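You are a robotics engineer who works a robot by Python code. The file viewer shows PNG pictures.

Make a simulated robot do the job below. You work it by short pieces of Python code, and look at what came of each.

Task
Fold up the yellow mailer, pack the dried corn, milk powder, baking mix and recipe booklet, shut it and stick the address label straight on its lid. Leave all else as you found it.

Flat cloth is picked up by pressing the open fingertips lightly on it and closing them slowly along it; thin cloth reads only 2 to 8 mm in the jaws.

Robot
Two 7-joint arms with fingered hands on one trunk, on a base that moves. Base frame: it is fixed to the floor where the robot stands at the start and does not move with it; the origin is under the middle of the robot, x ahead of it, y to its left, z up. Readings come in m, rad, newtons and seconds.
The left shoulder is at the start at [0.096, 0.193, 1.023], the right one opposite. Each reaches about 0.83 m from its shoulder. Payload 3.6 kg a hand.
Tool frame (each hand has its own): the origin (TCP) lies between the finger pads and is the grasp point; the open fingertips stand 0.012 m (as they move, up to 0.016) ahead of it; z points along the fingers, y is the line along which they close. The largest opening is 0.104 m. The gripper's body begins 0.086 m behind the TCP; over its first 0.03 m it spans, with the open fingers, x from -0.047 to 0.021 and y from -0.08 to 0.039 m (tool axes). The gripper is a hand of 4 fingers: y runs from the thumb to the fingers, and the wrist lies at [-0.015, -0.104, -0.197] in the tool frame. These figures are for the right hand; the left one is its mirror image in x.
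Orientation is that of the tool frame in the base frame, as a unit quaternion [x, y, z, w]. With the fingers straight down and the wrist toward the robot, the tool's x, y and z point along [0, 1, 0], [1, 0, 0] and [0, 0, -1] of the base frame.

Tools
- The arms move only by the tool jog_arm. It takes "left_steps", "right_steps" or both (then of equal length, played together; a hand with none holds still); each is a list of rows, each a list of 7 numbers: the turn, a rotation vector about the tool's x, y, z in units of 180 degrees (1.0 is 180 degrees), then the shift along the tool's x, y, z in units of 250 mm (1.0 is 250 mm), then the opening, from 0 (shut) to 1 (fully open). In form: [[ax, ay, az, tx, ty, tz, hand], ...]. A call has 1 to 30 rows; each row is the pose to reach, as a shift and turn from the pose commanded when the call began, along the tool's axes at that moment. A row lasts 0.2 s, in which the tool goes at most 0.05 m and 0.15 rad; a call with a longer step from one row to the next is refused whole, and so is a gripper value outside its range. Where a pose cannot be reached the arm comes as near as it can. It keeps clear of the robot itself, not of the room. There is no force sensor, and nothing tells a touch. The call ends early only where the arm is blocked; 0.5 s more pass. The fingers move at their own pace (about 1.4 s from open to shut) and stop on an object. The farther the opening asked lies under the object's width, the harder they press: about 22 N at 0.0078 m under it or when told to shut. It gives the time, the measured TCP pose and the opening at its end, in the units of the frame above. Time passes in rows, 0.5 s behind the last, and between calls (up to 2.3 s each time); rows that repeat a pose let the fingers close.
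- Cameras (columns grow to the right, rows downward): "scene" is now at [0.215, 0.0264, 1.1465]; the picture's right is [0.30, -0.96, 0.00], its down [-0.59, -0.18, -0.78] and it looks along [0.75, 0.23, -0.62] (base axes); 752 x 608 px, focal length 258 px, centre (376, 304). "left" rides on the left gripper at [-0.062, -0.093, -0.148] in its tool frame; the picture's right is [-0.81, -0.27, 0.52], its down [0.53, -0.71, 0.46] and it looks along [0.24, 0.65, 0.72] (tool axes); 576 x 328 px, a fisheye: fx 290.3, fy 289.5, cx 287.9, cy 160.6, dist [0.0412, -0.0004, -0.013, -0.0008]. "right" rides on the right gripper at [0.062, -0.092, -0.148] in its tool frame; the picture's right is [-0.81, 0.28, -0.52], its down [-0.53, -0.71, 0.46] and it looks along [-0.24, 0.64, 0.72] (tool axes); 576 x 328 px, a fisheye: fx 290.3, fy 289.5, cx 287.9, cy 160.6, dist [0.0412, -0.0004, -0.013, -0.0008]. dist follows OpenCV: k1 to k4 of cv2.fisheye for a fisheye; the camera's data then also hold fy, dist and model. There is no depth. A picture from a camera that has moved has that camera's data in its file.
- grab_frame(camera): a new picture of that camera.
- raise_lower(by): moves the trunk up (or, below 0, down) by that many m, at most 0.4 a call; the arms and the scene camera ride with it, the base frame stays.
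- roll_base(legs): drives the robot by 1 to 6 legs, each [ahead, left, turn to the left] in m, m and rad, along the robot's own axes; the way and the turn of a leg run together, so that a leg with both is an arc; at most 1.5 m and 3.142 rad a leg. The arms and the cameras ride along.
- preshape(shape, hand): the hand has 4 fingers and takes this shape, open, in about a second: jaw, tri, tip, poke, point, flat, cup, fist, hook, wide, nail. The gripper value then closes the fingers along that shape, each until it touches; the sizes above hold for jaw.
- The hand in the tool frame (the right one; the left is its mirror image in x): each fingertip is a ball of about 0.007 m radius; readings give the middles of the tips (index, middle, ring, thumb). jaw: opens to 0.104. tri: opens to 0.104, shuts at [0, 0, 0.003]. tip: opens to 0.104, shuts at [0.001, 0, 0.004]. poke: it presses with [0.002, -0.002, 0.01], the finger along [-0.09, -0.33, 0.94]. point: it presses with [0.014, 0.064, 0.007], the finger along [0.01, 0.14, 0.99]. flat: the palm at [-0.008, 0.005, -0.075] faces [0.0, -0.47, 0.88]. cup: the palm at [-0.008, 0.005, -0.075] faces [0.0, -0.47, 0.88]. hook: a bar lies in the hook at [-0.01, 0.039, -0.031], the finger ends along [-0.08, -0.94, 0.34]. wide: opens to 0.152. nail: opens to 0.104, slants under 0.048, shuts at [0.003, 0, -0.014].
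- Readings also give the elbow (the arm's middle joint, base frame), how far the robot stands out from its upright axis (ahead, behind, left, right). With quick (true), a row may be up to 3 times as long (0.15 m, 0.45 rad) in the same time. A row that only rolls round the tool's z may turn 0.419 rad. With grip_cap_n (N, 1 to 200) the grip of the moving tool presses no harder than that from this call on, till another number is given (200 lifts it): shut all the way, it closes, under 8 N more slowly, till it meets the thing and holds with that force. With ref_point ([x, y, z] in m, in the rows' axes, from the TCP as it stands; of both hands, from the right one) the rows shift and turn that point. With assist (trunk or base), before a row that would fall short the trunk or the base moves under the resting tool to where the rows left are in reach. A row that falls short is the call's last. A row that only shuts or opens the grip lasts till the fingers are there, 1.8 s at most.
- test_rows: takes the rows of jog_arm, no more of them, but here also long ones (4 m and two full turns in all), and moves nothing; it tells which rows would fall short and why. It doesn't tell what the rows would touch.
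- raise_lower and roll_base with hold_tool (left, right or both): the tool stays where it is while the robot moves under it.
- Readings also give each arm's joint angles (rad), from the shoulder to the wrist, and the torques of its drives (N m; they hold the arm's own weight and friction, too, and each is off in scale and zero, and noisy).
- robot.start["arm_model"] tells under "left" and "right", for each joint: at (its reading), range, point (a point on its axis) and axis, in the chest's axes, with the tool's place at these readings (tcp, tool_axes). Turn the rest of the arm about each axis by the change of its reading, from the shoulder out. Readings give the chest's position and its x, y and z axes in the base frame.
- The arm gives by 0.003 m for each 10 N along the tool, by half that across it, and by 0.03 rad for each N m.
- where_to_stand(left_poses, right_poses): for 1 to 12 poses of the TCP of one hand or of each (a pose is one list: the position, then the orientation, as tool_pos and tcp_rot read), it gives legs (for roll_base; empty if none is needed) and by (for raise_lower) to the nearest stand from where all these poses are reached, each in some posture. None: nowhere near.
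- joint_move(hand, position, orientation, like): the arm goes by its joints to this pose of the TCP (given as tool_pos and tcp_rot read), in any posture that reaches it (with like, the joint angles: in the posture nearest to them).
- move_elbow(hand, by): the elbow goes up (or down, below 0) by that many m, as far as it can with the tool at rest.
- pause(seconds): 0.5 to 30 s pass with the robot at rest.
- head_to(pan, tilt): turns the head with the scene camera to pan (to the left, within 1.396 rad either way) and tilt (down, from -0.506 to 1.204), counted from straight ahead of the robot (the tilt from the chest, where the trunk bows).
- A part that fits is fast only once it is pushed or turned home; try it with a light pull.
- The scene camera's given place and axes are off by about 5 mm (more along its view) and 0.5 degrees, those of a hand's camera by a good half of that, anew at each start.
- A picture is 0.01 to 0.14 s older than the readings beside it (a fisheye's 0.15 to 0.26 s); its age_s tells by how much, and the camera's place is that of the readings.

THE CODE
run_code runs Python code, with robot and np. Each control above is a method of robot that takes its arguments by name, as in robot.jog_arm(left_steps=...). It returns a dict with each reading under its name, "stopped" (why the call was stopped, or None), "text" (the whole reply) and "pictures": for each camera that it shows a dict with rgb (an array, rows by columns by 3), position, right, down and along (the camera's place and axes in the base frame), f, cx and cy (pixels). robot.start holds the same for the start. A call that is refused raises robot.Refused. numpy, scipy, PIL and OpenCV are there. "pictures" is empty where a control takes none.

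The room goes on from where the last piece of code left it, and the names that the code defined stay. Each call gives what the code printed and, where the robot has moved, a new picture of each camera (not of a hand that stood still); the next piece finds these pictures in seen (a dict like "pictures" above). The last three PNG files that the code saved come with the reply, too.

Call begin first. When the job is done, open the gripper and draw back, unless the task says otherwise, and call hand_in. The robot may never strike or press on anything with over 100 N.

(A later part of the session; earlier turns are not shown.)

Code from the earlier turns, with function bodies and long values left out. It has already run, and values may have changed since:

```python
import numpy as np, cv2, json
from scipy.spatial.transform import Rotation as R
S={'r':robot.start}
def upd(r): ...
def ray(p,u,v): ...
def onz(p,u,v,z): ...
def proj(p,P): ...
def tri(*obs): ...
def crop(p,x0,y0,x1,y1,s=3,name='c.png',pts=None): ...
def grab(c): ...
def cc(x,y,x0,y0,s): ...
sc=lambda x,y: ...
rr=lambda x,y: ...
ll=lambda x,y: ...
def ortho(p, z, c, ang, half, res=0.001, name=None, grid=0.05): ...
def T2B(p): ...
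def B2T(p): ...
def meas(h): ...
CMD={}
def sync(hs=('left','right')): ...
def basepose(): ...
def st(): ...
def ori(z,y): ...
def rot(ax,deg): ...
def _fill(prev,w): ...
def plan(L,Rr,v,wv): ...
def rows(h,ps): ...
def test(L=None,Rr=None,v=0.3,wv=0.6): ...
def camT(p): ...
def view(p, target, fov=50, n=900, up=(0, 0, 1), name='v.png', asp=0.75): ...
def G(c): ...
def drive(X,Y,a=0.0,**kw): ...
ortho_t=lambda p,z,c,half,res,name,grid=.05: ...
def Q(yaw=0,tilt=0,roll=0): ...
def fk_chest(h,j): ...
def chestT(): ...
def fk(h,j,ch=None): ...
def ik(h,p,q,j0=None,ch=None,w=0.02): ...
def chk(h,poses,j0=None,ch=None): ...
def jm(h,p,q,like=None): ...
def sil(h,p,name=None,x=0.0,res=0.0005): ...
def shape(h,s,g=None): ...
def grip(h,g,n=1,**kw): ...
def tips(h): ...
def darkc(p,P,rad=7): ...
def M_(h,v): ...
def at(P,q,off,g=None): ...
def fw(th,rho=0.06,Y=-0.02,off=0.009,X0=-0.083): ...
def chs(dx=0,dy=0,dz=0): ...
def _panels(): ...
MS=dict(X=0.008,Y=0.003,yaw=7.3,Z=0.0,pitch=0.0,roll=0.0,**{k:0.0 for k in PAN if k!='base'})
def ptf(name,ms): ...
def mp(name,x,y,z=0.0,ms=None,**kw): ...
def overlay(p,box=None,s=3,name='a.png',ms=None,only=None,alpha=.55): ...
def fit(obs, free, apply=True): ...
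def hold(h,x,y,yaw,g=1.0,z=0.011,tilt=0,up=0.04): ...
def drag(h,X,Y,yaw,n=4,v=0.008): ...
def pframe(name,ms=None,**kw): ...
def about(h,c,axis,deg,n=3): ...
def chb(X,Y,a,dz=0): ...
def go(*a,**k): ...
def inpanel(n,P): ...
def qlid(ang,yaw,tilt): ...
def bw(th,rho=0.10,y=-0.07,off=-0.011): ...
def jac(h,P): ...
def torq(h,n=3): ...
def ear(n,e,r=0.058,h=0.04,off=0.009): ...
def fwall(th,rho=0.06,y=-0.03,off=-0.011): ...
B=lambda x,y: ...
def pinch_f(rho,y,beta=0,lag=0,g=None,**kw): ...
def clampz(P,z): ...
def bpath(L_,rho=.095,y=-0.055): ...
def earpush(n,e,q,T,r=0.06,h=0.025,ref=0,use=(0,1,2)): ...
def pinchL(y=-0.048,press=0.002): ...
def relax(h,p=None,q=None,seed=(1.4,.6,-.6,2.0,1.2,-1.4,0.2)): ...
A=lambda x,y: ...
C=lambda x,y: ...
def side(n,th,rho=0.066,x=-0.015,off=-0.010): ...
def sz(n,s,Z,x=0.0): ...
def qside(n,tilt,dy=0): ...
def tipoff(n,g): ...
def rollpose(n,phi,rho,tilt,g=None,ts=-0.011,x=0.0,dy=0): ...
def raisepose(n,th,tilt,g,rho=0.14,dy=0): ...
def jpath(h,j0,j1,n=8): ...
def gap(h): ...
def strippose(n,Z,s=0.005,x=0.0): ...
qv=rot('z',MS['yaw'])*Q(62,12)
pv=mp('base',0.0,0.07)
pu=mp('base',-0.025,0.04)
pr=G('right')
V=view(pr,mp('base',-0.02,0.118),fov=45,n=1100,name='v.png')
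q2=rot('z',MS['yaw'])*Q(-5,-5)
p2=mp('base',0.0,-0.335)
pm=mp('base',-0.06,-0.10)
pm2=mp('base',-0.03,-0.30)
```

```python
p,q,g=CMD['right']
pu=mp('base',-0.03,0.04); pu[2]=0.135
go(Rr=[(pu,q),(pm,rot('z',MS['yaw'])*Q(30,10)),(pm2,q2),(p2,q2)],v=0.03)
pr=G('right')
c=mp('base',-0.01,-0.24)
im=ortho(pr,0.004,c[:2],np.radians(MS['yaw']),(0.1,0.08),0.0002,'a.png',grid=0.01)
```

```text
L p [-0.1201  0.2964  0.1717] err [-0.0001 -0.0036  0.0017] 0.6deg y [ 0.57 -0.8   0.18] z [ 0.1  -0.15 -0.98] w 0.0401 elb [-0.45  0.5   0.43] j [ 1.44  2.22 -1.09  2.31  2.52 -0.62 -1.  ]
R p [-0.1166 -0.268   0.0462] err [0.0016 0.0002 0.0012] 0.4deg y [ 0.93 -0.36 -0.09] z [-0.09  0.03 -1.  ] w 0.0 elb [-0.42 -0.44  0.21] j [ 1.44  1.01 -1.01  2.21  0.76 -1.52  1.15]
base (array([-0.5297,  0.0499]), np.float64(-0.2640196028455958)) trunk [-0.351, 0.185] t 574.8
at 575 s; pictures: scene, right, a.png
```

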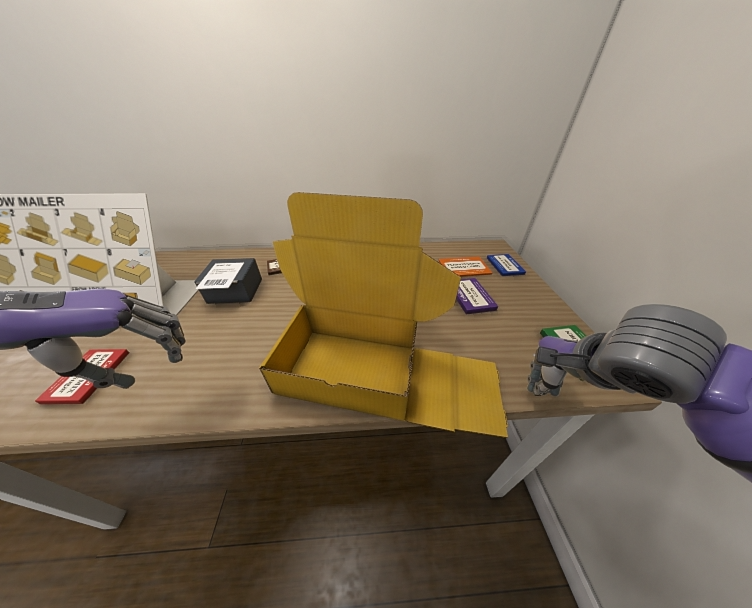

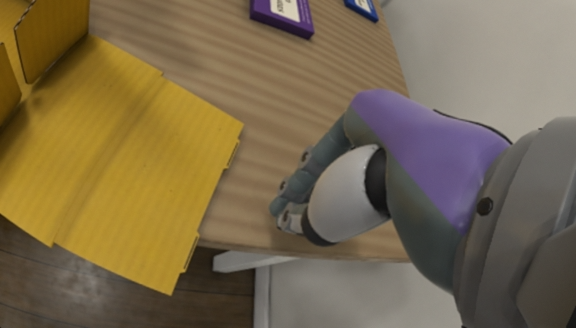

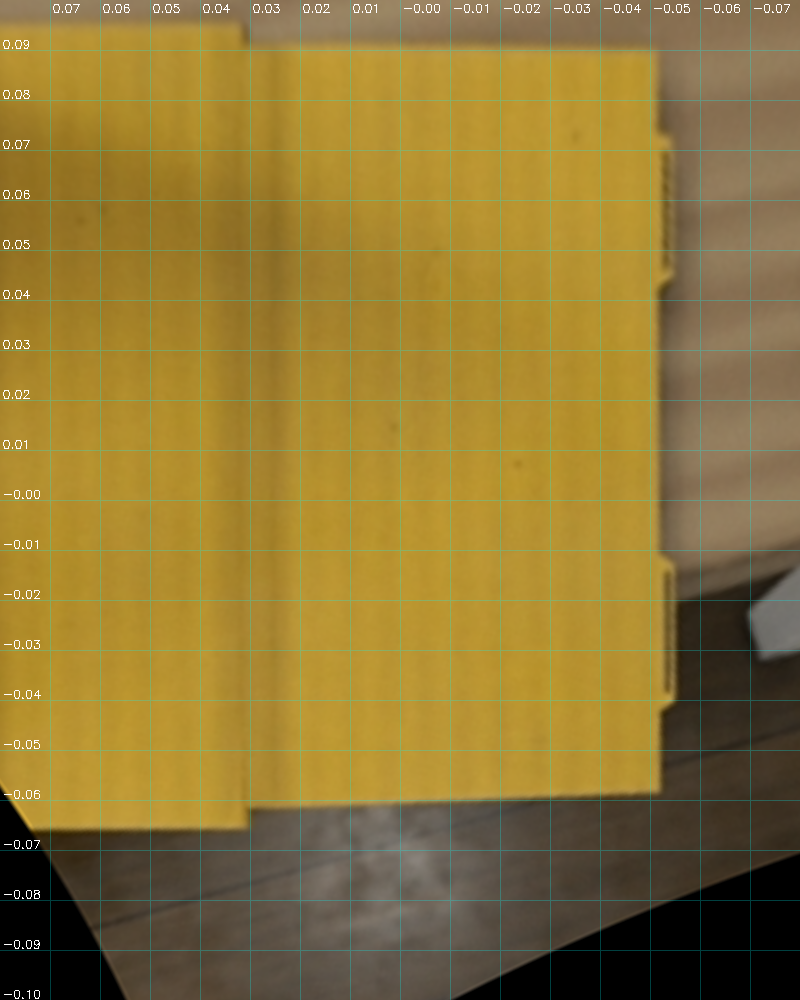

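```python
p,q,g=CMD['right']
go(Rr=[(np.array([-0.13,-0.33,0.15]),Q(-5,15),0.0)],v=0.03,show=False)
drive(-0.515,0.226,np.radians(-8.5))
r=upd(robot.head_to(pan=-0.15,tilt=0.7))
p1=np.array([-0.10,0.33,0.16]); q1=Q(-40,10)
ja=chk('left',[(p1,q1)]); jb=chk('left',[(p1,q1)],np.array([1.3,.6,-.6,2.0,1.2,-1.4,0.2]))
jpath('left',ja,jb)
```

```text
L p [-0.1369  0.5182  0.1717] err [0. 0. 0.] 0.0deg y [ 0.66 -0.73  0.18] z [ 0.12 -0.14 -0.98] w 0.0402 elb [-0.49  0.69  0.44] j [ 1.44  2.22 -1.09  2.31  2.52 -0.62 -1.  ]
R p [-0.0716 -0.1036  0.1511] err [0. 0. 0.] 0.0deg y [0.96 0.03 0.26] z [ 0.26  0.   -0.96] w 0.0 elb [-0.46 -0.29  0.3 ] j [ 1.39  1.48 -0.83  2.37  0.87 -0.95  0.88]
base (array([-0.5164,  0.2222]), np.float64(-0.14001960284559578)) trunk [-0.352, 0.184] t 578.9
l [-0.1   0.33  0.16] e 0.0133 4.2 j [ 0.33  2.53 -0.04  2.5   2.85  0.15 -0.62] marg 0.01 elb [-0.3   0.57  0.56] wr [-0.17  0.44  0.34]
l [-0.1   0.33  0.16] e 0.0133 4.2 j [ 1.    0.98 -0.14  2.5   1.21 -1.49  0.43] marg 0.01 elb [-0.27  0.65  0.17] wr [-0.17  0.44  0.34]
0.00 tcp [-0.09  0.33  0.16] cam [-0.21  0.36  0.3 ] elb [-0.3   0.57  0.56] wr [-0.17  0.44  0.34]
0.12 tcp [-0.12  0.32  0.17] cam [-0.22  0.38  0.31] elb [-0.32  0.62  0.53] wr [-0.17  0.45  0.35]
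0.25 tcp [-0.14  0.32  0.18] cam [-0.23  0.4   0.32] elb [-0.33  0.66  0.48] wr [-0.17  0.46  0.35]
0.38 tcp [-0.16  0.32  0.18] cam [-0.24  0.41  0.32] elb [-0.34  0.69  0.43] wr [-0.17  0.47  0.35]
0.50 tcp [-0.17  0.33  0.17] cam [-0.24  0.42  0.32] elb [-0.34  0.71  0.38] wr [-0.17  0.47  0.34]
0.62 tcp [-0.16  0.34  0.16] cam [-0.24  0.41  0.31] elb [-0.33  0.71  0.32] wr [-0.17  0.47  0.34]
0.75 tcp [-0.14  0.34  0.15] cam [-0.23  0.41  0.3 ] elb [-0.32  0.7   0.26] wr [-0.17  0.46  0.34]
0.88 tcp [-0.11  0.34  0.15] cam [-0.22  0.39  0.3 ] elb [-0.3   0.68  0.21] wr [-0.17  0.45  0.34]
1.00 tcp [-0.09  0.33  0.16] cam [-0.21  0.36  0.3 ] elb [-0.27  0.65  0.17] wr [-0.17  0.44  0.34]
at 580 s; pictures: scene, right, left
```

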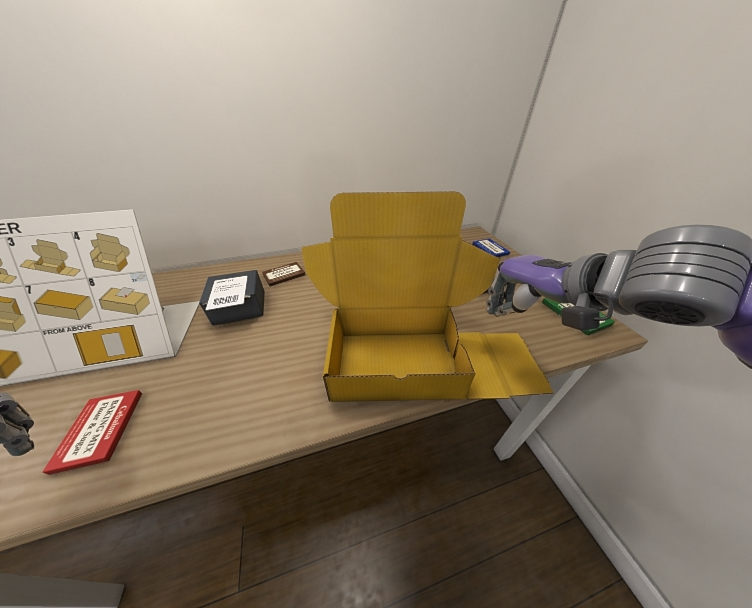

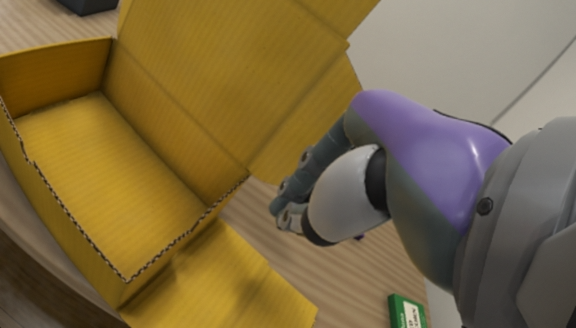

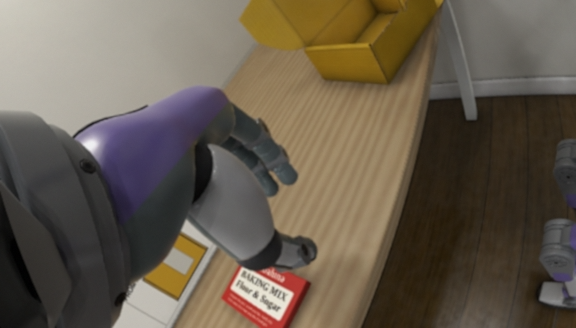

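```python
ps=G('scene'); crop(ps,290,180,570,420,4,'a.png')
p1=np.array([-0.04,0.33,0.15]); q1=Q(-45,5)
go(L=[(p1,q1,0.4)],Rr=[(np.array([-0.13,-0.20,0.15]),Q(0,15),0.0)],v=0.03)
jb=chk('left',[(p1,q1)],np.array([1.3,.6,-.6,2.0,1.2,-1.4,0.2]))
jpath('left',S['r']['left_joint angles'],jb,4)
```

```text
L p [-0.0408  0.3295  0.1505] err [-0.0008 -0.0005  0.0005] 0.4deg y [ 0.7  -0.71  0.09] z [ 0.07 -0.06 -1.  ] w 0.0402 elb [-0.26  0.55  0.55] j [ 0.18  2.57  0.06  2.33  2.86  0.07 -0.67]
R p [-0.1292 -0.2     0.1488] err [ 0.0008  0.     -0.0012] 0.4deg y [ 0.96 -0.    0.26] z [ 0.26  0.   -0.96] w 0.0 elb [-0.55 -0.27  0.39] j [ 1.29  1.94 -0.95  2.29  1.11 -0.44  0.69]
base (array([-0.5164,  0.2222]), np.float64(-0.14201960284559578)) trunk [-0.352, 0.184] t 582.4
l [-0.04  0.33  0.15] e 0.0000 0.0 j [ 1.18  0.97 -0.35  2.32  1.19 -1.45  0.29] marg 0.20 elb [-0.24  0.64  0.18] wr [-0.12  0.43  0.34]
0.00 tcp [-0.04  0.33  0.15] cam [-0.16  0.36  0.29] elb [-0.26  0.55  0.55] wr [-0.12  0.42  0.34]
0.25 tcp [-0.08  0.36  0.18] cam [-0.18  0.42  0.32] elb [-0.32  0.65  0.49] wr [-0.13  0.48  0.35]
0.50 tcp [-0.1   0.38  0.16] cam [-0.19  0.45  0.31] elb [-0.34  0.71  0.38] wr [-0.13  0.51  0.34]
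0.75 tcp [-0.08  0.37  0.14] cam [-0.18  0.43  0.29] elb [-0.31  0.7   0.26] wr [-0.13  0.49  0.33]
1.00 tcp [-0.04  0.33  0.15] cam [-0.16  0.36  0.29] elb [-0.24  0.64  0.18] wr [-0.12  0.43  0.34]
at 582 s; pictures: scene, right, left, a.png
```

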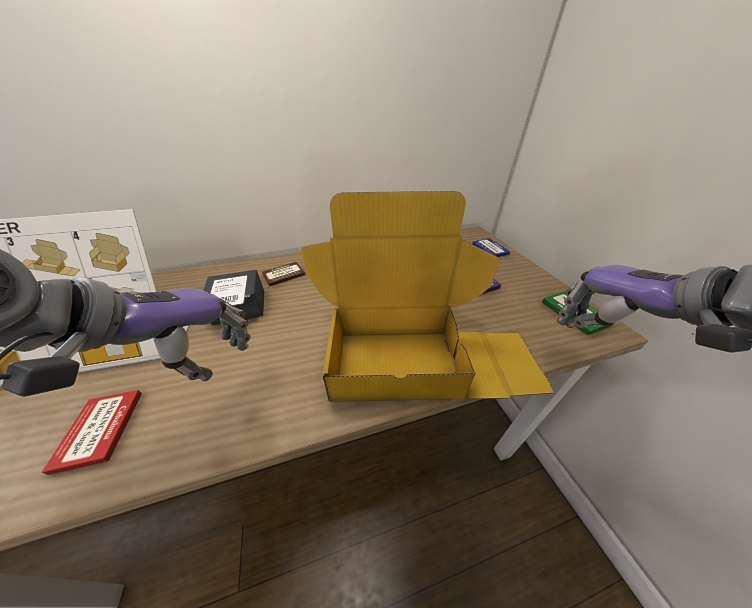

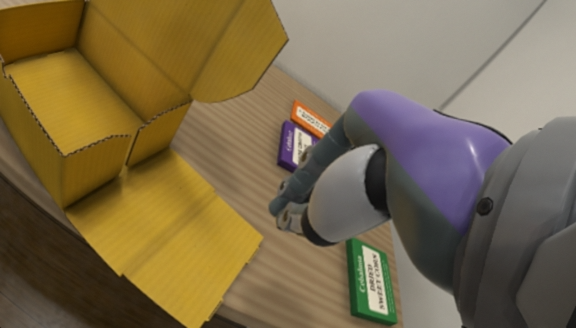

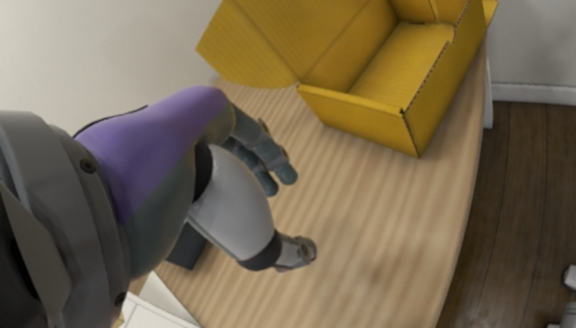

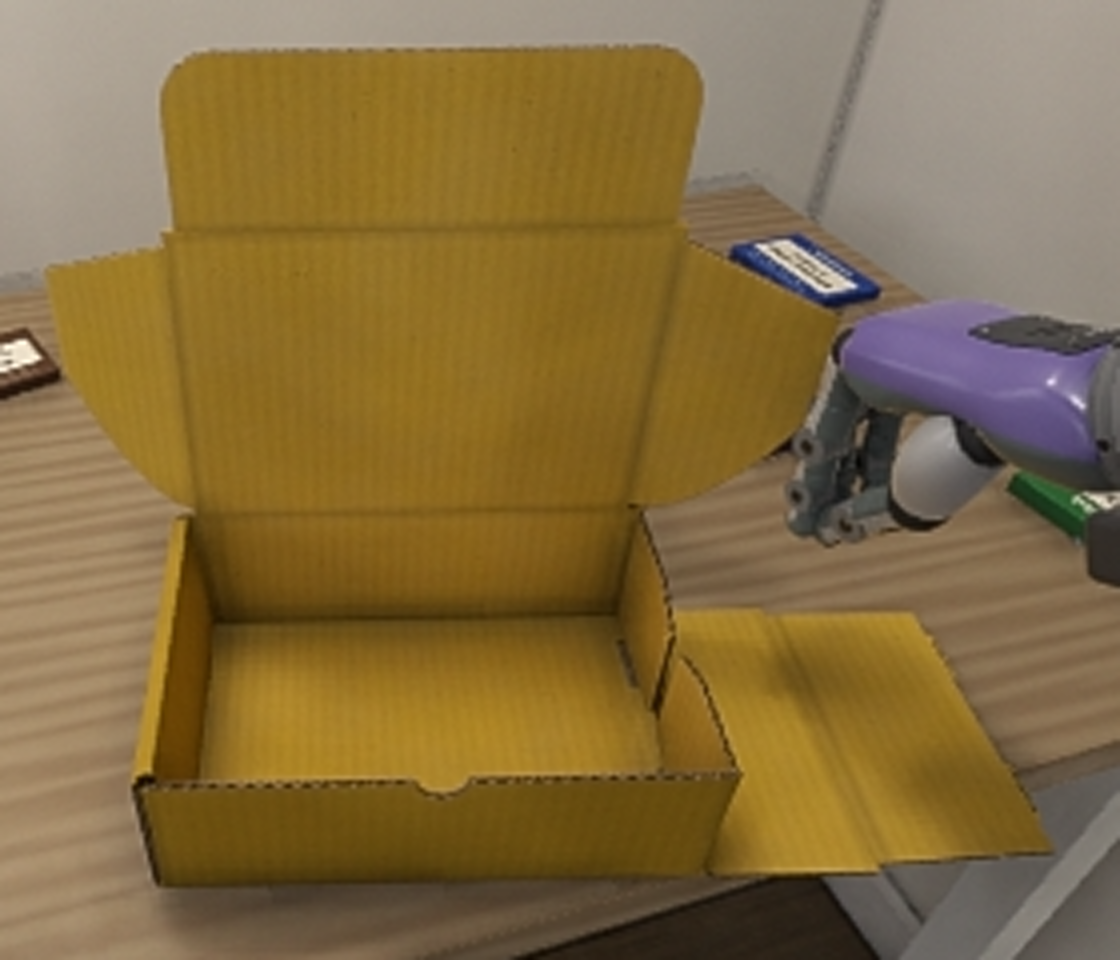

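```python
obs=[(ps,*cc(157,884,290,180,4),'oL',-.082,.125),(ps,*cc(708,873,290,180,4),'oR',-.082,-.125),(ps,*cc(879,872,290,180,4),'oR',-.082,-.2065),(ps,*cc(1050,852,290,180,4),'iR',-.075,-.2905),(ps,*cc(917,615,290,180,4),'iR',.075,-.2905),
(ps,*cc(163,233,290,180,4),'lid',.3205,.1135),(ps,*cc(684,226,290,180,4),'lid',.3205,-.1135),(ps,*cc(739,773,290,180,4),'f',-.1612,-.122),(ps,*cc(636,505,290,180,4),'b',.1605,-.122),(ps,*cc(836,316,290,180,4),'dR',.289,-.187),(ps,*cc(46,270,290,180,4),'dL',.289,.187)]
fit(obs,['X','Y','yaw','f','b','lid','dR','dL'])
jm('left',p1,q1,jb); CMD['left']=(p1,q1,0.4)
p,q,g=CMD['right']; jr=chk('right',[(p,q)],np.array([1.3,.6,-.6,2.0,1.2,-1.4,0.2])); jpath('right',S['r']['right_joint angles'],jr,4)
```

```text
{'X': -0.0199, 'Y': 0.0534, 'yaw': -15.3484, 'f': 88.1129, 'b': 83.4187, 'lid': 6.5483, 'dR': 20.2538, 'dL': -26.0786} res [ 0.7  1.1 -1.2  0.5 -0.3 -0.3 -0.3  0.2 -2.4  0.9  0.8 -0.5  0.5 -0.3  0.4 -0.2  0.6 -0.6  1.6 -0.1 -1.1 -1.5]
L p [-0.0396  0.3301  0.149 ] err [0. 0. 0.] 0.0deg y [ 0.7  -0.7   0.09] z [ 0.06 -0.07 -1.  ] w 0.0402 elb [-0.24  0.64  0.18] j [ 1.18  0.98 -0.36  2.31  1.19 -1.44  0.3 ]
R p [-0.1293 -0.1995  0.1486] err [ 0.0007  0.0005 -0.0014] 0.4deg y [ 0.97 -0.    0.26] z [ 0.26  0.   -0.97] w 0.0 elb [-0.55 -0.27  0.39] j [ 1.31  1.93 -0.96  2.29  1.11 -0.45  0.69]
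base (array([-0.5164,  0.2222]), np.float64(-0.14201960284559578)) trunk [-0.352, 0.184] t 585.7
r [-0.13 -0.2   0.15] e 0.0000 0.0 j [ 0.61  0.66  0.63  2.29  0.99 -1.64 -0.03] marg 0.22 elb [-0.46 -0.18  0.08] wr [-0.28 -0.21  0.31]
0.00 tcp [-0.13 -0.2   0.15] cam [-0.26 -0.14  0.27] elb [-0.56 -0.27  0.39] wr [-0.28 -0.22  0.31]
0.25 tcp [-0.07 -0.13  0.17] cam [-0.22 -0.09  0.28] elb [-0.49 -0.29  0.33] wr [-0.23 -0.16  0.33]
0.50 tcp [-0.05 -0.11  0.2 ] cam [-0.21 -0.07  0.29] elb [-0.45 -0.28  0.25] wr [-0.21 -0.14  0.35]
0.75 tcp [-0.06 -0.14  0.2 ] cam [-0.22 -0.09  0.3 ] elb [-0.44 -0.24  0.16] wr [-0.23 -0.16  0.35]
1.00 tcp [-0.13 -0.2   0.15] cam [-0.26 -0.14  0.27] elb [-0.46 -0.18  0.08] wr [-0.28 -0.21  0.31]
at 586 s; pictures: scene
```

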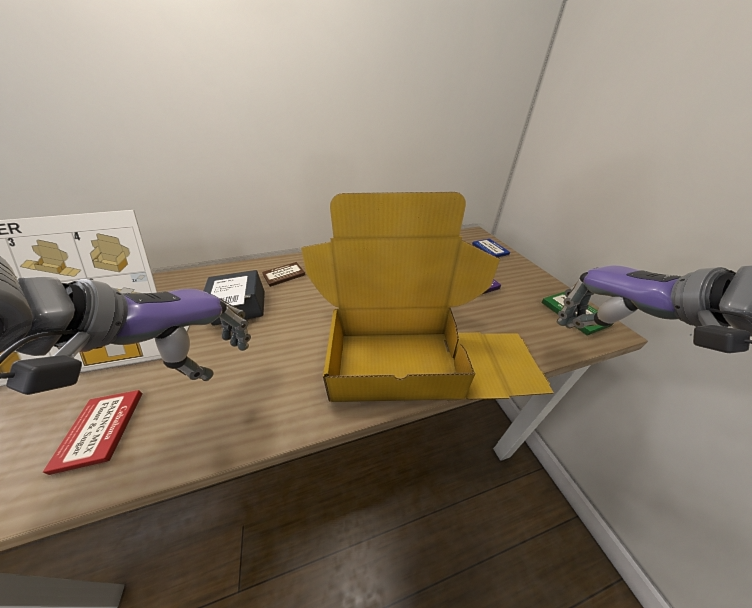

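```python
r=upd(robot.move_elbow(hand='right',by=-0.25)); st()
MS['b']=87; MS['lid']=1.5
qv=rot('z',MS['yaw'])*Q(-62,8)
pv=mp('base',-0.012,-0.06); pv[2]=0.045
pu=mp('base',-0.03,-0.02); pu[2]=0.13
pu0=mp('base',-0.04,0.13); pu0[2]=0.14
chk('left',[(pu0,qv),(pu,qv),(pv,qv)])
go(L=[(pu0,qv,0.0),(pu,qv,0.0),(pv,qv,0.0)],v=0.025)
pl=G('left')
V=view(pl,mp('base',-0.02,-0.118),fov=45,n=1100,name='v.png')
overlay(V,None,1,'a.png',only=['base','f','b','oR','efR','ebR'])
```

```text
L p [-0.0397  0.33    0.1495] err [ 0.0003 -0.     -0.0005] 0.3deg y [ 0.7  -0.7   0.09] z [ 0.06 -0.07 -1.  ] w 0.0402 elb [-0.24  0.64  0.19] j [ 1.18  0.98 -0.36  2.31  1.19 -1.44  0.3 ]
R p [-0.1292 -0.1996  0.1487] err [ 0.0008  0.0004 -0.0013] 0.4deg y [ 0.97 -0.    0.26] z [ 0.26  0.   -0.97] w 0.0 elb [-0.56 -0.27  0.24] j [ 2.96  1.95 -2.24  2.29  1.18 -0.98  0.33]
base (array([-0.5164,  0.2222]), np.float64(-0.14201960284559578)) trunk [-0.352, 0.184] t 588.5
l [-0.024  0.189  0.14 ] e 0.0000 0.0 j [ 1.41  0.56 -0.62  1.97  1.29 -1.45 -0.19] marg 0.54 elb [-0.17  0.52  0.16] wr [-0.04  0.32  0.32]
l [-0.054  0.042  0.13 ] e 0.0000 0.0 j [ 1.5   0.19 -0.84  1.83  0.99 -1.42  0.01] marg 0.59 elb [-0.14  0.4   0.15] wr [-0.07  0.17  0.31]
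l [-0.047 -0.001  0.045] e 0.0000 0.0 j [ 1.4   0.11 -0.95  1.64  0.87 -1.22 -0.09] marg 0.51 elb [-0.16  0.38  0.12] wr [-0.06  0.13  0.23]
L p [-0.0457 -0.0012  0.0446] err [ 0.0017  0.0002 -0.0004] 0.2deg y [ 0.22 -0.97  0.14] z [ 0.03 -0.13 -0.99] w 0.0001 elb [-0.16  0.38  0.13] j [ 1.41  0.12 -0.97  1.64  0.88 -1.21 -0.08]
R p [-0.1292 -0.1997  0.1487] err [ 0.0008  0.0003 -0.0013] 0.4deg y [ 0.97 -0.    0.26] z [ 0.26  0.   -0.97] w 0.0 elb [-0.56 -0.27  0.24] j [ 2.96  1.95 -2.24  2.29  1.18 -0.98  0.33]
base (array([-0.5164,  0.2222]), np.float64(-0.14201960284559578)) trunk [-0.352, 0.184] t 592.3
at 592 s; pictures: scene, left, v.png, a.png
```

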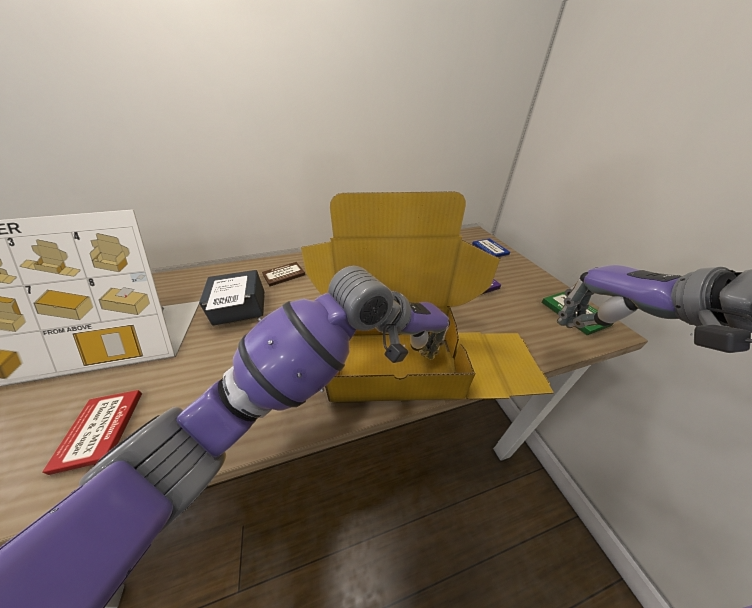

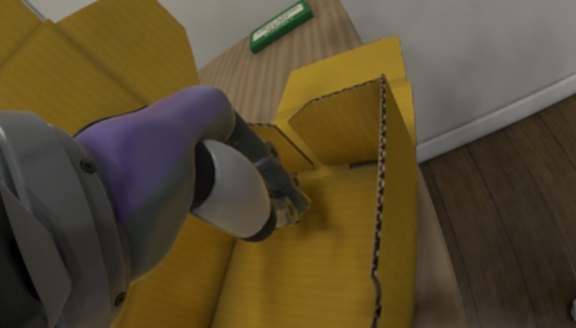

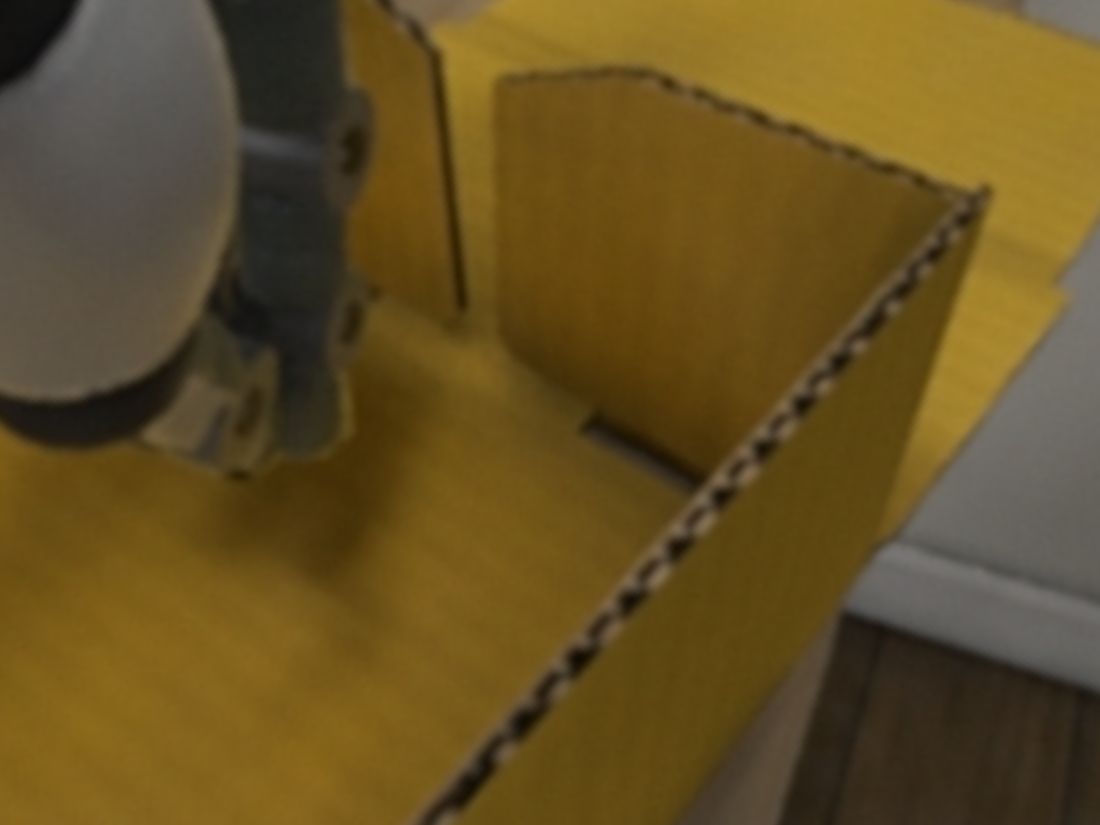

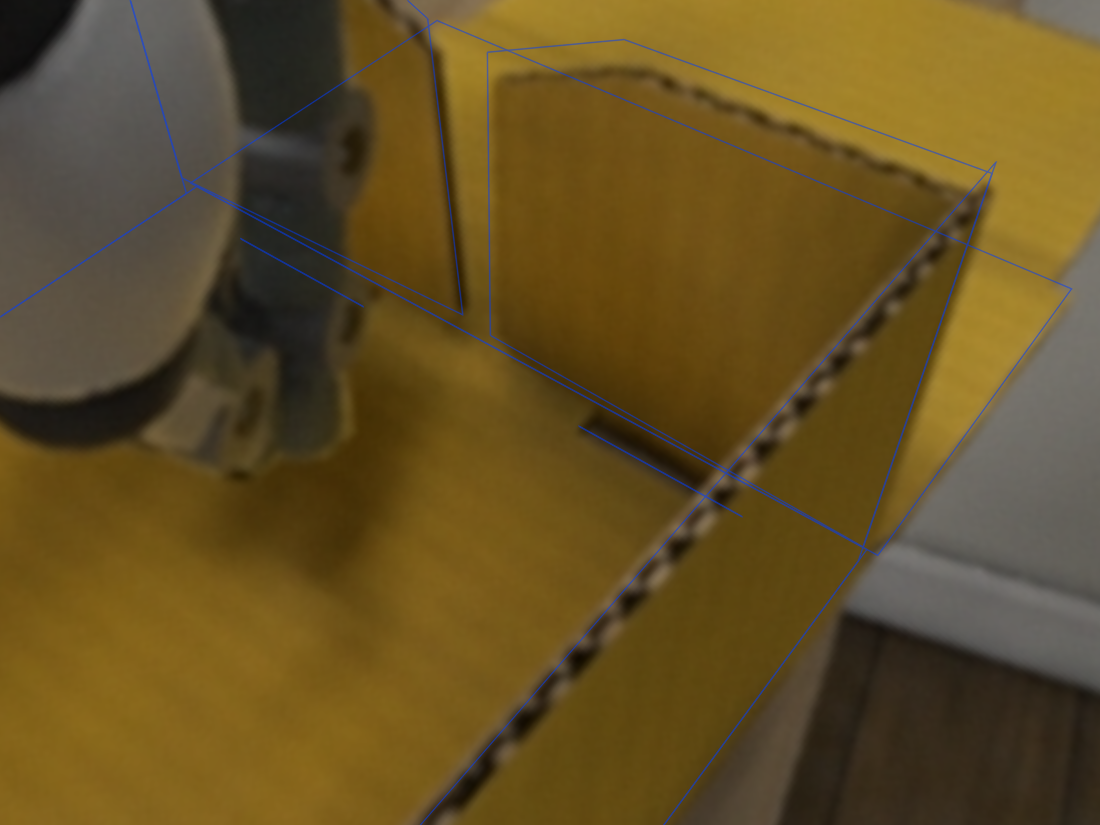

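```python
MS.update(X=-0.020,Y=0.0545,yaw=-15.5,f=88.5)
p,q,g=CMD['left']
pu=mp('base',-0.03,-0.02); pu[2]=0.13
P,qf,_=pinch_f(0.05,0.034,15,lag=0)
chk('left',[(P-qf.apply([0,0,0.07]),qf),(P,qf)])
go(L=[(pu,q,0.0),(P-qf.apply([0,0,0.07]),qf,0.4),(P,qf,0.4)],v=0.02)
pr1=np.array([-0.20,-0.28,0.14]); qr1=Q(10,20)
ja=chk('right',[(pr1,qr1)]); jr=chk('right',[(pr1,qr1)],np.array([1.0,.7,0.0,2.0,1.2,-1.4,0.0])); jpath('right',S['r']['right_joint angles'],jr,8)
```

```text
l [-0.087  0.127  0.12 ] e 0.0000 0.0 j [ 1.15  0.11 -0.68  2.3   0.29 -1.98  0.89] marg 0.03 elb [-0.21  0.39  0.07] wr [-0.17  0.22  0.3 ]
l [-0.09   0.109  0.052] e 0.0000 0.0 j [ 1.02  0.16 -0.79  2.22  0.17 -1.76  0.91] marg 0.25 elb [-0.25  0.41  0.05] wr [-0.18  0.2   0.24]
L p [-0.0907  0.1084  0.0504] err [-0.0005 -0.0008 -0.0021] 0.2deg y [ 0.96 -0.27  0.03] z [-0.04 -0.26 -0.97] w 0.0414 elb [-0.21  0.44  0.08] j [ 1.16  0.28 -0.93  2.22  0.29 -1.71  1.1 ]
R p [-0.1292 -0.1997  0.1487] err [ 0.0008  0.0003 -0.0013] 0.4deg y [ 0.97 -0.    0.26] z [ 0.26  0.   -0.97] w 0.0 elb [-0.56 -0.27  0.24] j [ 2.96  1.95 -2.24  2.29  1.18 -0.98  0.33]
base (array([-0.5164,  0.2222]), np.float64(-0.14201960284559578)) trunk [-0.352, 0.184] t 596.4
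r [-0.2  -0.28  0.14] e 0.0000 0.0 j [ 2.96  2.24 -2.03  2.04  1.67 -1.09 -0.49] marg 0.01 elb [-0.61 -0.22  0.18] wr [-0.36 -0.32  0.29]
r [-0.2  -0.28  0.14] e 0.0000 0.0 j [ 0.51  0.61  1.03  2.04  1.33 -1.71 -0.53] marg 0.30 elb [-0.49 -0.17  0.08] wr [-0.36 -0.32  0.29]
0.00 tcp [-0.13 -0.2   0.15] cam [-0.26 -0.14  0.27] elb [-0.56 -0.26  0.24] wr [-0.28 -0.22  0.31]
0.12 tcp [-0.12 -0.23  0.2 ] cam [-0.25 -0.15  0.31] elb [-0.54 -0.28  0.29] wr [-0.27 -0.21  0.37]
0.25 tcp [-0.1  -0.22  0.25] cam [-0.23 -0.13  0.34] elb [-0.5  -0.29  0.33] wr [-0.24 -0.18  0.42]
0.38 tcp [-0.07 -0.18  0.28] cam [-0.22 -0.11  0.36] elb [-0.45 -0.29  0.33] wr [-0.22 -0.15  0.45]
0.50 tcp [-0.05 -0.14  0.3 ] cam [-0.21 -0.09  0.38] elb [-0.4  -0.28  0.3 ] wr [-0.21 -0.14  0.46]
0.62 tcp [-0.04 -0.13  0.3 ] cam [-0.21 -0.1   0.38] elb [-0.38 -0.27  0.25] wr [-0.21 -0.15  0.45]
0.75 tcp [-0.06 -0.16  0.27] cam [-0.22 -0.14  0.36] elb [-0.38 -0.25  0.18] wr [-0.22 -0.2   0.42]
0.88 tcp [-0.1  -0.21  0.22] cam [-0.27 -0.19  0.31] elb [-0.42 -0.22  0.12] wr [-0.27 -0.27  0.36]
1.00 tcp [-0.2  -0.28  0.14] cam [-0.35 -0.24  0.25] elb [-0.49 -0.17  0.08] wr [-0.36 -0.32  0.29]
at 596 s; pictures: scene, left
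```

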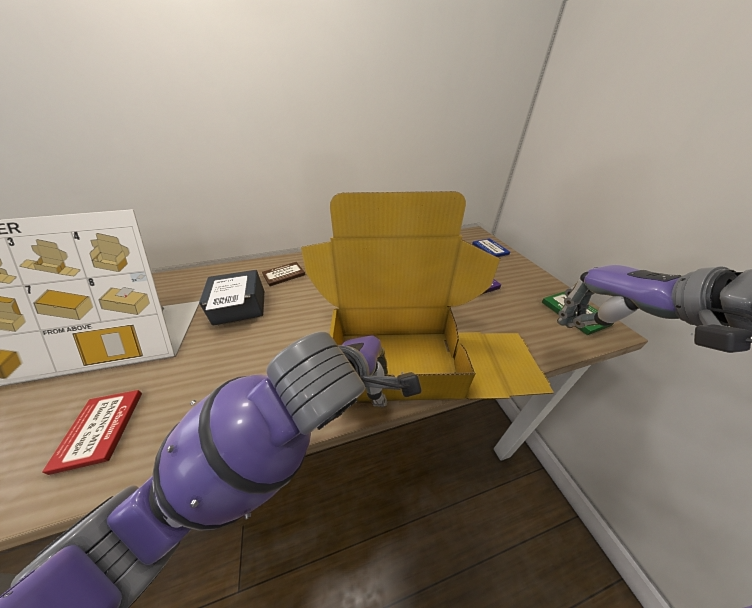

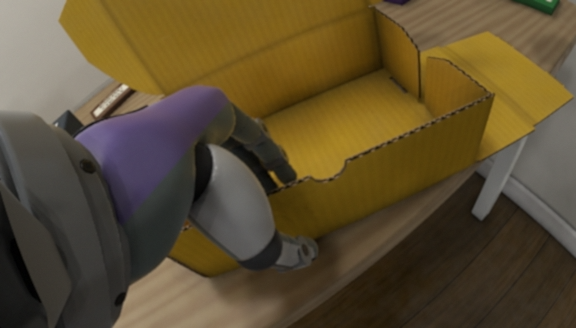

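```python
print(grip('left',0.15)); print(grip('left',0,n=3,grip_cap_n=20))
p,q,g=CMD['left']; go(L=[(p+[0,0,-0.005],q)],v=0.004,show=False)
go(Rr=[(pr1,qr1,0.0)],v=0.03,show=False)
def swivel(h,p,q,jt,n=4):
    j0=np.array(S['r'][h+'_joint angles']); out=[]
    jt=ik(h,p,q,jt)[0]
    for t in np.linspace(0,1,n+1)[1:]:
        j,e,a,pts=ik(h,p,q,j0*(1-t)+jt*t); out.append(j); print(j.round(2),round(e,4),pts[3].round(2))
    return out
js=swivel('right',pr1,qr1,jr,3)
j0=S['r']['right_joint angles']
for j in js: jpath('right',j0,j,2); j0=j
```

```text
0.016
0.0001
[ 2.14  2.1  -1.68  2.04  2.09 -0.61 -0.69] 0.0 [-0.64 -0.24  0.31]
[ 0.51  0.61  1.03  2.04  1.33 -1.7  -0.53] 0.0 [-0.49 -0.17  0.08]
[ 0.51  0.61  1.03  2.04  1.33 -1.71 -0.53] 0.0 [-0.49 -0.17  0.08]
0.00 tcp [-0.2  -0.28  0.14] cam [-0.35 -0.24  0.25] elb [-0.63 -0.23  0.24] wr [-0.36 -0.32  0.29]
0.50 tcp [-0.2  -0.28  0.14] cam [-0.35 -0.24  0.25] elb [-0.64 -0.23  0.28] wr [-0.36 -0.32  0.29]
1.00 tcp [-0.2  -0.28  0.14] cam [-0.35 -0.24  0.25] elb [-0.64 -0.24  0.31] wr [-0.36 -0.32  0.29]
0.00 tcp [-0.2  -0.28  0.14] cam [-0.35 -0.24  0.25] elb [-0.64 -0.24  0.31] wr [-0.36 -0.32  0.29]
0.50 tcp [-0.06 -0.13  0.25] cam [-0.22 -0.15  0.35] elb [-0.44 -0.29  0.28] wr [-0.19 -0.2   0.42]
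1.00 tcp [-0.2  -0.28  0.14] cam [-0.35 -0.24  0.25] elb [-0.49 -0.17  0.08] wr [-0.36 -0.32  0.29]
0.00 tcp [-0.2  -0.28  0.14] cam [-0.35 -0.24  0.25] elb [-0.49 -0.17  0.08] wr [-0.36 -0.32  0.29]
0.50 tcp [-0.2  -0.28  0.14] cam [-0.35 -0.24  0.25] elb [-0.49 -0.17  0.08] wr [-0.36 -0.32  0.29]
1.00 tcp [-0.2  -0.28  0.14] cam [-0.35 -0.24  0.25] elb [-0.49 -0.17  0.08] wr [-0.36 -0.32  0.29]
at 602 s; pictures: scene, right, left
```

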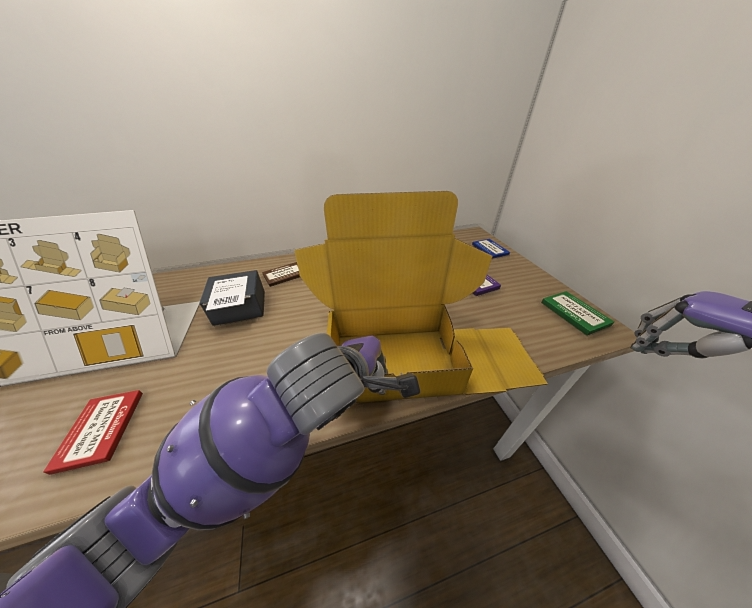

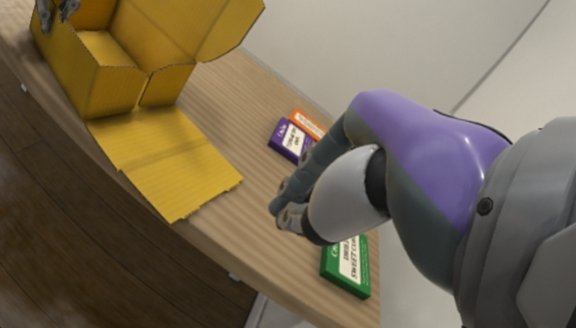

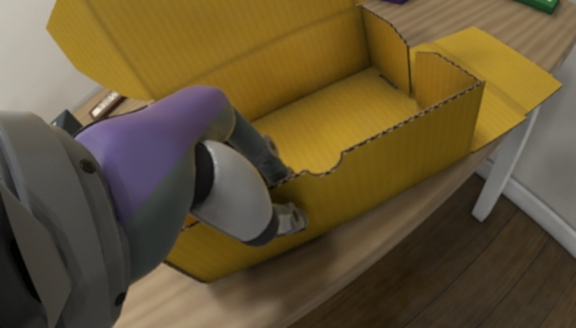

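```python
def nullpath(h,p,q,sign,n=40,step=0.15):
    j=ik(h,p,q)[0]; out=[j]; ch=chestT(); prev=None
    for k in range(n):
        a0,M0,pts,axs=fk(h,j,ch)
        J=np.vstack([np.cross(axs,a0-pts[:7]).T,axs.T])
        v=np.linalg.svd(J)[2][-1]
        if prev is None: v=v*np.sign(v[0])*sign
        elif v@prev<0: v=-v
        prev=v; j2,e,a,pts=ik(h,p,q,j+v*step,ch)
        if e>0.001 or np.linalg.norm(j2-j)<step*0.3: break
        j=j2; out.append(j)
    return out
NP=nullpath('right',pr1,qr1,-1,n=45)
for j in NP[::3]: print(j.round(2),fk('right',j)[2][3].round(2))
```

```text
[ 2.64  2.16 -1.92  2.04  1.81 -0.88 -0.54] [-0.63 -0.23  0.24]
[ 2.31  2.11 -1.77  2.04  1.98 -0.69 -0.62] [-0.64 -0.24  0.29]
[ 2.    2.09 -1.61  2.04  2.19 -0.55 -0.77] [-0.63 -0.24  0.33]
[ 1.74  2.1  -1.47  2.04  2.44 -0.44 -0.96] [-0.63 -0.24  0.37]
[ 1.53  2.11 -1.37  2.04  2.73 -0.38 -1.21] [-0.61 -0.24  0.4 ]
at 602 s; pictures: none, as the robot has not moved
```

```python
pr1=np.array([-0.17,-0.28,0.14]); qr1=Q(-25,15)
go(Rr=[(pr1,qr1,0.0)],v=0.03)
NP=nullpath('right',pr1,qr1,-1,n=45)
for i,j in list(enumerate(NP))[::3]: print(i,j.round(2),fk('right',j)[2][3].round(2))
```

```text
L p [-0.09    0.1087  0.0506] err [ 0.0002 -0.0005  0.0031] 0.6deg y [ 0.96 -0.28  0.03] z [-0.04 -0.26 -0.97] w 0.0001 elb [-0.21  0.44  0.08] j [ 1.16  0.29 -0.94  2.22  0.29 -1.7   1.11]
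R p [-0.1711 -0.2797  0.1394] err [-0.0011  0.0003 -0.0006] 0.2deg y [ 0.87 -0.41  0.26] z [ 0.24 -0.11 -0.97] w 0.0 elb [-0.6  -0.25  0.26] j [ 2.55  2.01 -1.93  2.32  0.88 -1.    0.76]
base (array([-0.5164,  0.2222]), np.float64(-0.14201960284559578)) trunk [-0.352, 0.184] t 603.6
0 [ 2.55  2.01 -1.92  2.32  0.89 -1.    0.75] [-0.6  -0.25  0.26]
3 [ 2.21  1.98 -1.69  2.32  0.87 -0.88  0.87] [-0.6  -0.26  0.31]
6 [ 1.87  1.98 -1.45  2.32  0.84 -0.78  1.  ] [-0.6  -0.26  0.34]
9 [ 1.54  2.01 -1.22  2.32  0.77 -0.67  1.16] [-0.59 -0.25  0.38]
12 [ 1.24  2.08 -1.03  2.32  0.66 -0.56  1.37] [-0.58 -0.25  0.43]
15 [ 1.    2.16 -0.9   2.32  0.47 -0.47  1.64] [-0.55 -0.24  0.46]
18 [ 0.83  2.25 -0.84  2.32  0.24 -0.42  1.96] [-0.53 -0.23  0.5 ]
21 [ 0.69  2.34 -0.8   2.32 -0.02 -0.41  2.29] [-0.51 -0.21  0.52]
24 [ 0.56  2.43 -0.78  2.32 -0.27 -0.43  2.62] [-0.48 -0.2   0.54]
27 [ 0.43  2.53 -0.78  2.32 -0.52 -0.49  2.96] [-0.44 -0.18  0.56]
at 604 s; pictures: scene, right
```

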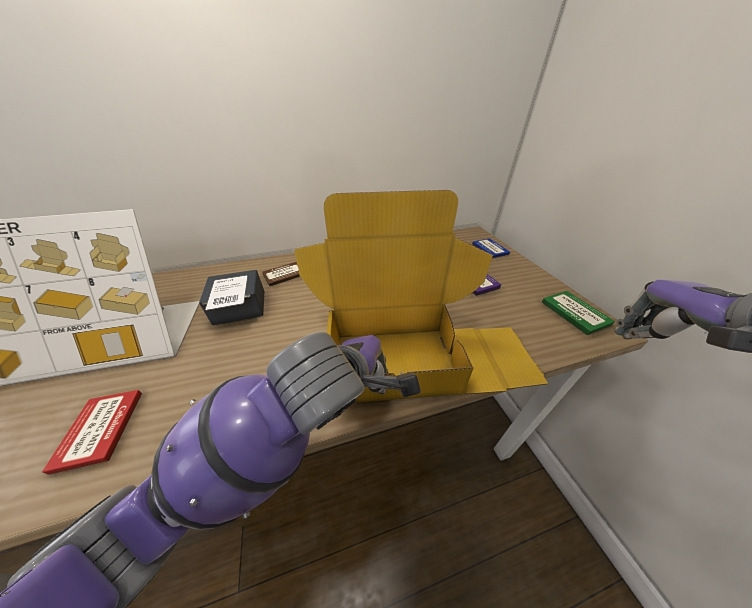

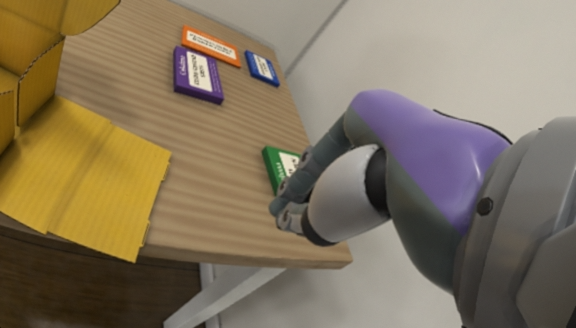

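```python
pr1=np.array([-0.26,-0.31,0.10]); qr1=Q(-20,15)
ja=chk('right',[(pr1,qr1)]); jr=chk('right',[(pr1,qr1)],np.array([0.6,.8,0.9,2.0,1.2,-1.4,0.0])); jpath('right',ja,jr,8)
```

```text
r [-0.26 -0.31  0.1 ] e 0.0000 0.0 j [ 2.43  2.35 -1.88  2.27  1.17 -0.75  0.23] marg 0.22 elb [-0.68 -0.19  0.25] wr [-0.41 -0.27  0.26]
r [-0.26 -0.31  0.1 ] e 0.0000 0.0 j [ 0.2   0.49  1.14  2.27  1.03 -1.51 -0.18] marg 0.24 elb [-0.57 -0.13  0.07] wr [-0.41 -0.27  0.26]
0.00 tcp [-0.26 -0.31  0.1 ] cam [-0.36 -0.21  0.22] elb [-0.68 -0.19  0.25] wr [-0.41 -0.27  0.26]
0.12 tcp [-0.22 -0.32  0.18] cam [-0.32 -0.21  0.27] elb [-0.64 -0.24  0.32] wr [-0.35 -0.26  0.34]
0.25 tcp [-0.15 -0.28  0.23] cam [-0.27 -0.17  0.3 ] elb [-0.57 -0.27  0.35] wr [-0.29 -0.22  0.38]
0.38 tcp [-0.09 -0.22  0.25] cam [-0.24 -0.13  0.32] elb [-0.5  -0.29  0.34] wr [-0.25 -0.17  0.4 ]
0.50 tcp [-0.05 -0.16  0.26] cam [-0.22 -0.1   0.33] elb [-0.45 -0.29  0.29] wr [-0.22 -0.14  0.41]
0.62 tcp [-0.05 -0.14  0.26] cam [-0.22 -0.09  0.32] elb [-0.43 -0.27  0.23] wr [-0.23 -0.15  0.4 ]
0.75 tcp [-0.07 -0.17  0.24] cam [-0.23 -0.12  0.31] elb [-0.44 -0.24  0.15] wr [-0.25 -0.19  0.37]
0.88 tcp [-0.13 -0.24  0.18] cam [-0.27 -0.17  0.27] elb [-0.49 -0.2   0.1 ] wr [-0.31 -0.24  0.31]
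1.00 tcp [-0.26 -0.31  0.1 ] cam [-0.36 -0.21  0.22] elb [-0.57 -0.13  0.07] wr [-0.41 -0.27  0.26]
at 604 s; pictures: none, as the robot has not moved
```

```python
j0=np.array(S['r']['right_joint angles']); 
pe=np.array([-0.15,-0.22,0.12]); qe=Q(10,20); je=chk('right',[(pe,qe)],np.array([0.6,.8,0.6,2.0,1.2,-1.4,0.0]))
for jm_ in ([1.2,1.95,-0.9,2.3,0.9,-0.7,0.6],[0.6,1.5,0.0,2.3,1.1,-1.0,0.3]):
    print(jm_); jpath('right',j0,jm_,4); j0=np.array(jm_)
jpath('right',j0,je,4)
```

```text
r [-0.15 -0.22  0.12] e 0.0000 0.0 j [ 0.37  0.66  0.79  2.18  1.26 -1.41 -0.34] marg 0.33 elb [-0.52 -0.18  0.08] wr [-0.31 -0.26  0.27]
[1.2, 1.95, -0.9, 2.3, 0.9, -0.7, 0.6]
0.00 tcp [-0.17 -0.28  0.14] cam [-0.26 -0.17  0.26] elb [-0.6  -0.25  0.26] wr [-0.31 -0.23  0.3 ]
0.25 tcp [-0.19 -0.3   0.14] cam [-0.27 -0.18  0.25] elb [-0.61 -0.25  0.3 ] wr [-0.32 -0.23  0.31]
0.50 tcp [-0.19 -0.3   0.14] cam [-0.28 -0.18  0.25] elb [-0.6  -0.26  0.35] wr [-0.31 -0.23  0.31]
0.75 tcp [-0.18 -0.29  0.14] cam [-0.27 -0.17  0.24] elb [-0.58 -0.26  0.38] wr [-0.3  -0.22  0.31]
1.00 tcp [-0.16 -0.27  0.12] cam [-0.27 -0.16  0.23] elb [-0.55 -0.27  0.4 ] wr [-0.28 -0.21  0.31]
[0.6, 1.5, 0.0, 2.3, 1.1, -1.0, 0.3]
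0.00 tcp [-0.16 -0.27  0.12] cam [-0.27 -0.16  0.23] elb [-0.55 -0.27  0.4 ] wr [-0.28 -0.21  0.31]
0.25 tcp [-0.13 -0.23  0.13] cam [-0.25 -0.13  0.24] elb [-0.52 -0.28  0.38] wr [-0.25 -0.19  0.31]
0.50 tcp [-0.11 -0.19  0.13] cam [-0.23 -0.11  0.24] elb [-0.5  -0.28  0.36] wr [-0.24 -0.17  0.31]
0.75 tcp [-0.1  -0.16  0.13] cam [-0.23 -0.1   0.25] elb [-0.48 -0.29  0.33] wr [-0.23 -0.16  0.32]
1.00 tcp [-0.1  -0.15  0.14] cam [-0.23 -0.09  0.25] elb [-0.48 -0.29  0.3 ] wr [-0.22 -0.15  0.32]
0.00 tcp [-0.1  -0.15  0.14] cam [-0.23 -0.09  0.25] elb [-0.48 -0.29  0.3 ] wr [-0.22 -0.15  0.32]
0.25 tcp [-0.09 -0.15  0.15] cam [-0.23 -0.1   0.26] elb [-0.48 -0.28  0.24] wr [-0.23 -0.17  0.32]
0.50 tcp [-0.09 -0.17  0.16] cam [-0.24 -0.12  0.26] elb [-0.49 -0.26  0.18] wr [-0.24 -0.2   0.32]
0.75 tcp [-0.11 -0.19  0.15] cam [-0.26 -0.15  0.25] elb [-0.5  -0.22  0.13] wr [-0.27 -0.23  0.3 ]
1.00 tcp [-0.15 -0.22  0.12] cam [-0.3  -0.18  0.23] elb [-0.52 -0.18  0.08] wr [-0.31 -0.26  0.27]
at 604 s; pictures: none, as the robot has not moved
```

```python
def jgo(h,j):
    a,M,_,_=fk(h,np.array(j)); g=CMD[h][2]; keep=dict(CMD); jm(h,a,R.from_matrix(M),j); CMD[h]=(CMD[h][0],CMD[h][1],g)
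for j in ([1.2,1.95,-0.9,2.3,0.9,-0.7,0.6],[0.5,1.45,0.15,2.25,1.1,-1.05,0.2],je): jgo('right',j)
ps=G('scene'); pl=G('left'); pr=G('right'); crop(ps,290,180,570,420,4,'a.png')
```

```text
L p [-0.0899  0.1089  0.0503] err [ 0.0003 -0.0004  0.0028] 0.5deg y [ 0.96 -0.27  0.03] z [-0.04 -0.26 -0.96] w 0.0001 elb [-0.21  0.44  0.08] j [ 1.17  0.29 -0.94  2.22  0.29 -1.7   1.11]
R p [-0.1635 -0.2649  0.1223] err [0. 0. 0.] 0.0deg y [1.   0.05 0.06] z [ 0.07 -0.36 -0.93] w 0.0 elb [-0.55 -0.26  0.41] j [ 1.18  1.96 -0.89  2.3   0.9  -0.69  0.61]
base (array([-0.5164,  0.2222]), np.float64(-0.14201960284559578)) trunk [-0.352, 0.184] t 606.4
L p [-0.0897  0.1087  0.0501] err [ 0.0006 -0.0006  0.0026] 0.5deg y [ 0.96 -0.27  0.03] z [-0.04 -0.26 -0.96] w 0.0001 elb [-0.21  0.44  0.08] j [ 1.16  0.29 -0.94  2.22  0.29 -1.69  1.11]
R p [-0.0909 -0.1748  0.144 ] err [0. 0. 0.] 0.0deg y [0.94 0.31 0.1 ] z [ 0.18 -0.26 -0.95] w 0.0 elb [-0.48 -0.29  0.28] j [ 0.48  1.44  0.16  2.25  1.1  -1.05  0.19]
base (array([-0.5164,  0.2222]), np.float64(-0.14201960284559578)) trunk [-0.352, 0.184] t 608.6
L p [-0.0888  0.1089  0.05  ] err [ 0.0015 -0.0003  0.0025] 0.5deg y [ 0.96 -0.27  0.03] z [-0.04 -0.26 -0.96] w 0.0001 elb [-0.21  0.44  0.08] j [ 1.16  0.29 -0.94  2.22  0.29 -1.7   1.11]
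R p [-0.1501 -0.2199  0.1238] err [0. 0. 0.] 0.0deg y [0.93 0.16 0.34] z [ 0.34  0.06 -0.94] w 0.0 elb [-0.55 -0.21  0.13] j [ 0.16  0.83  0.8   2.19  1.35 -1.18 -0.26]
base (array([-0.5164,  0.2222]), np.float64(-0.14201960284559578)) trunk [-0.352, 0.184] t 610.9
at 611 s; pictures: scene, right, a.png
```

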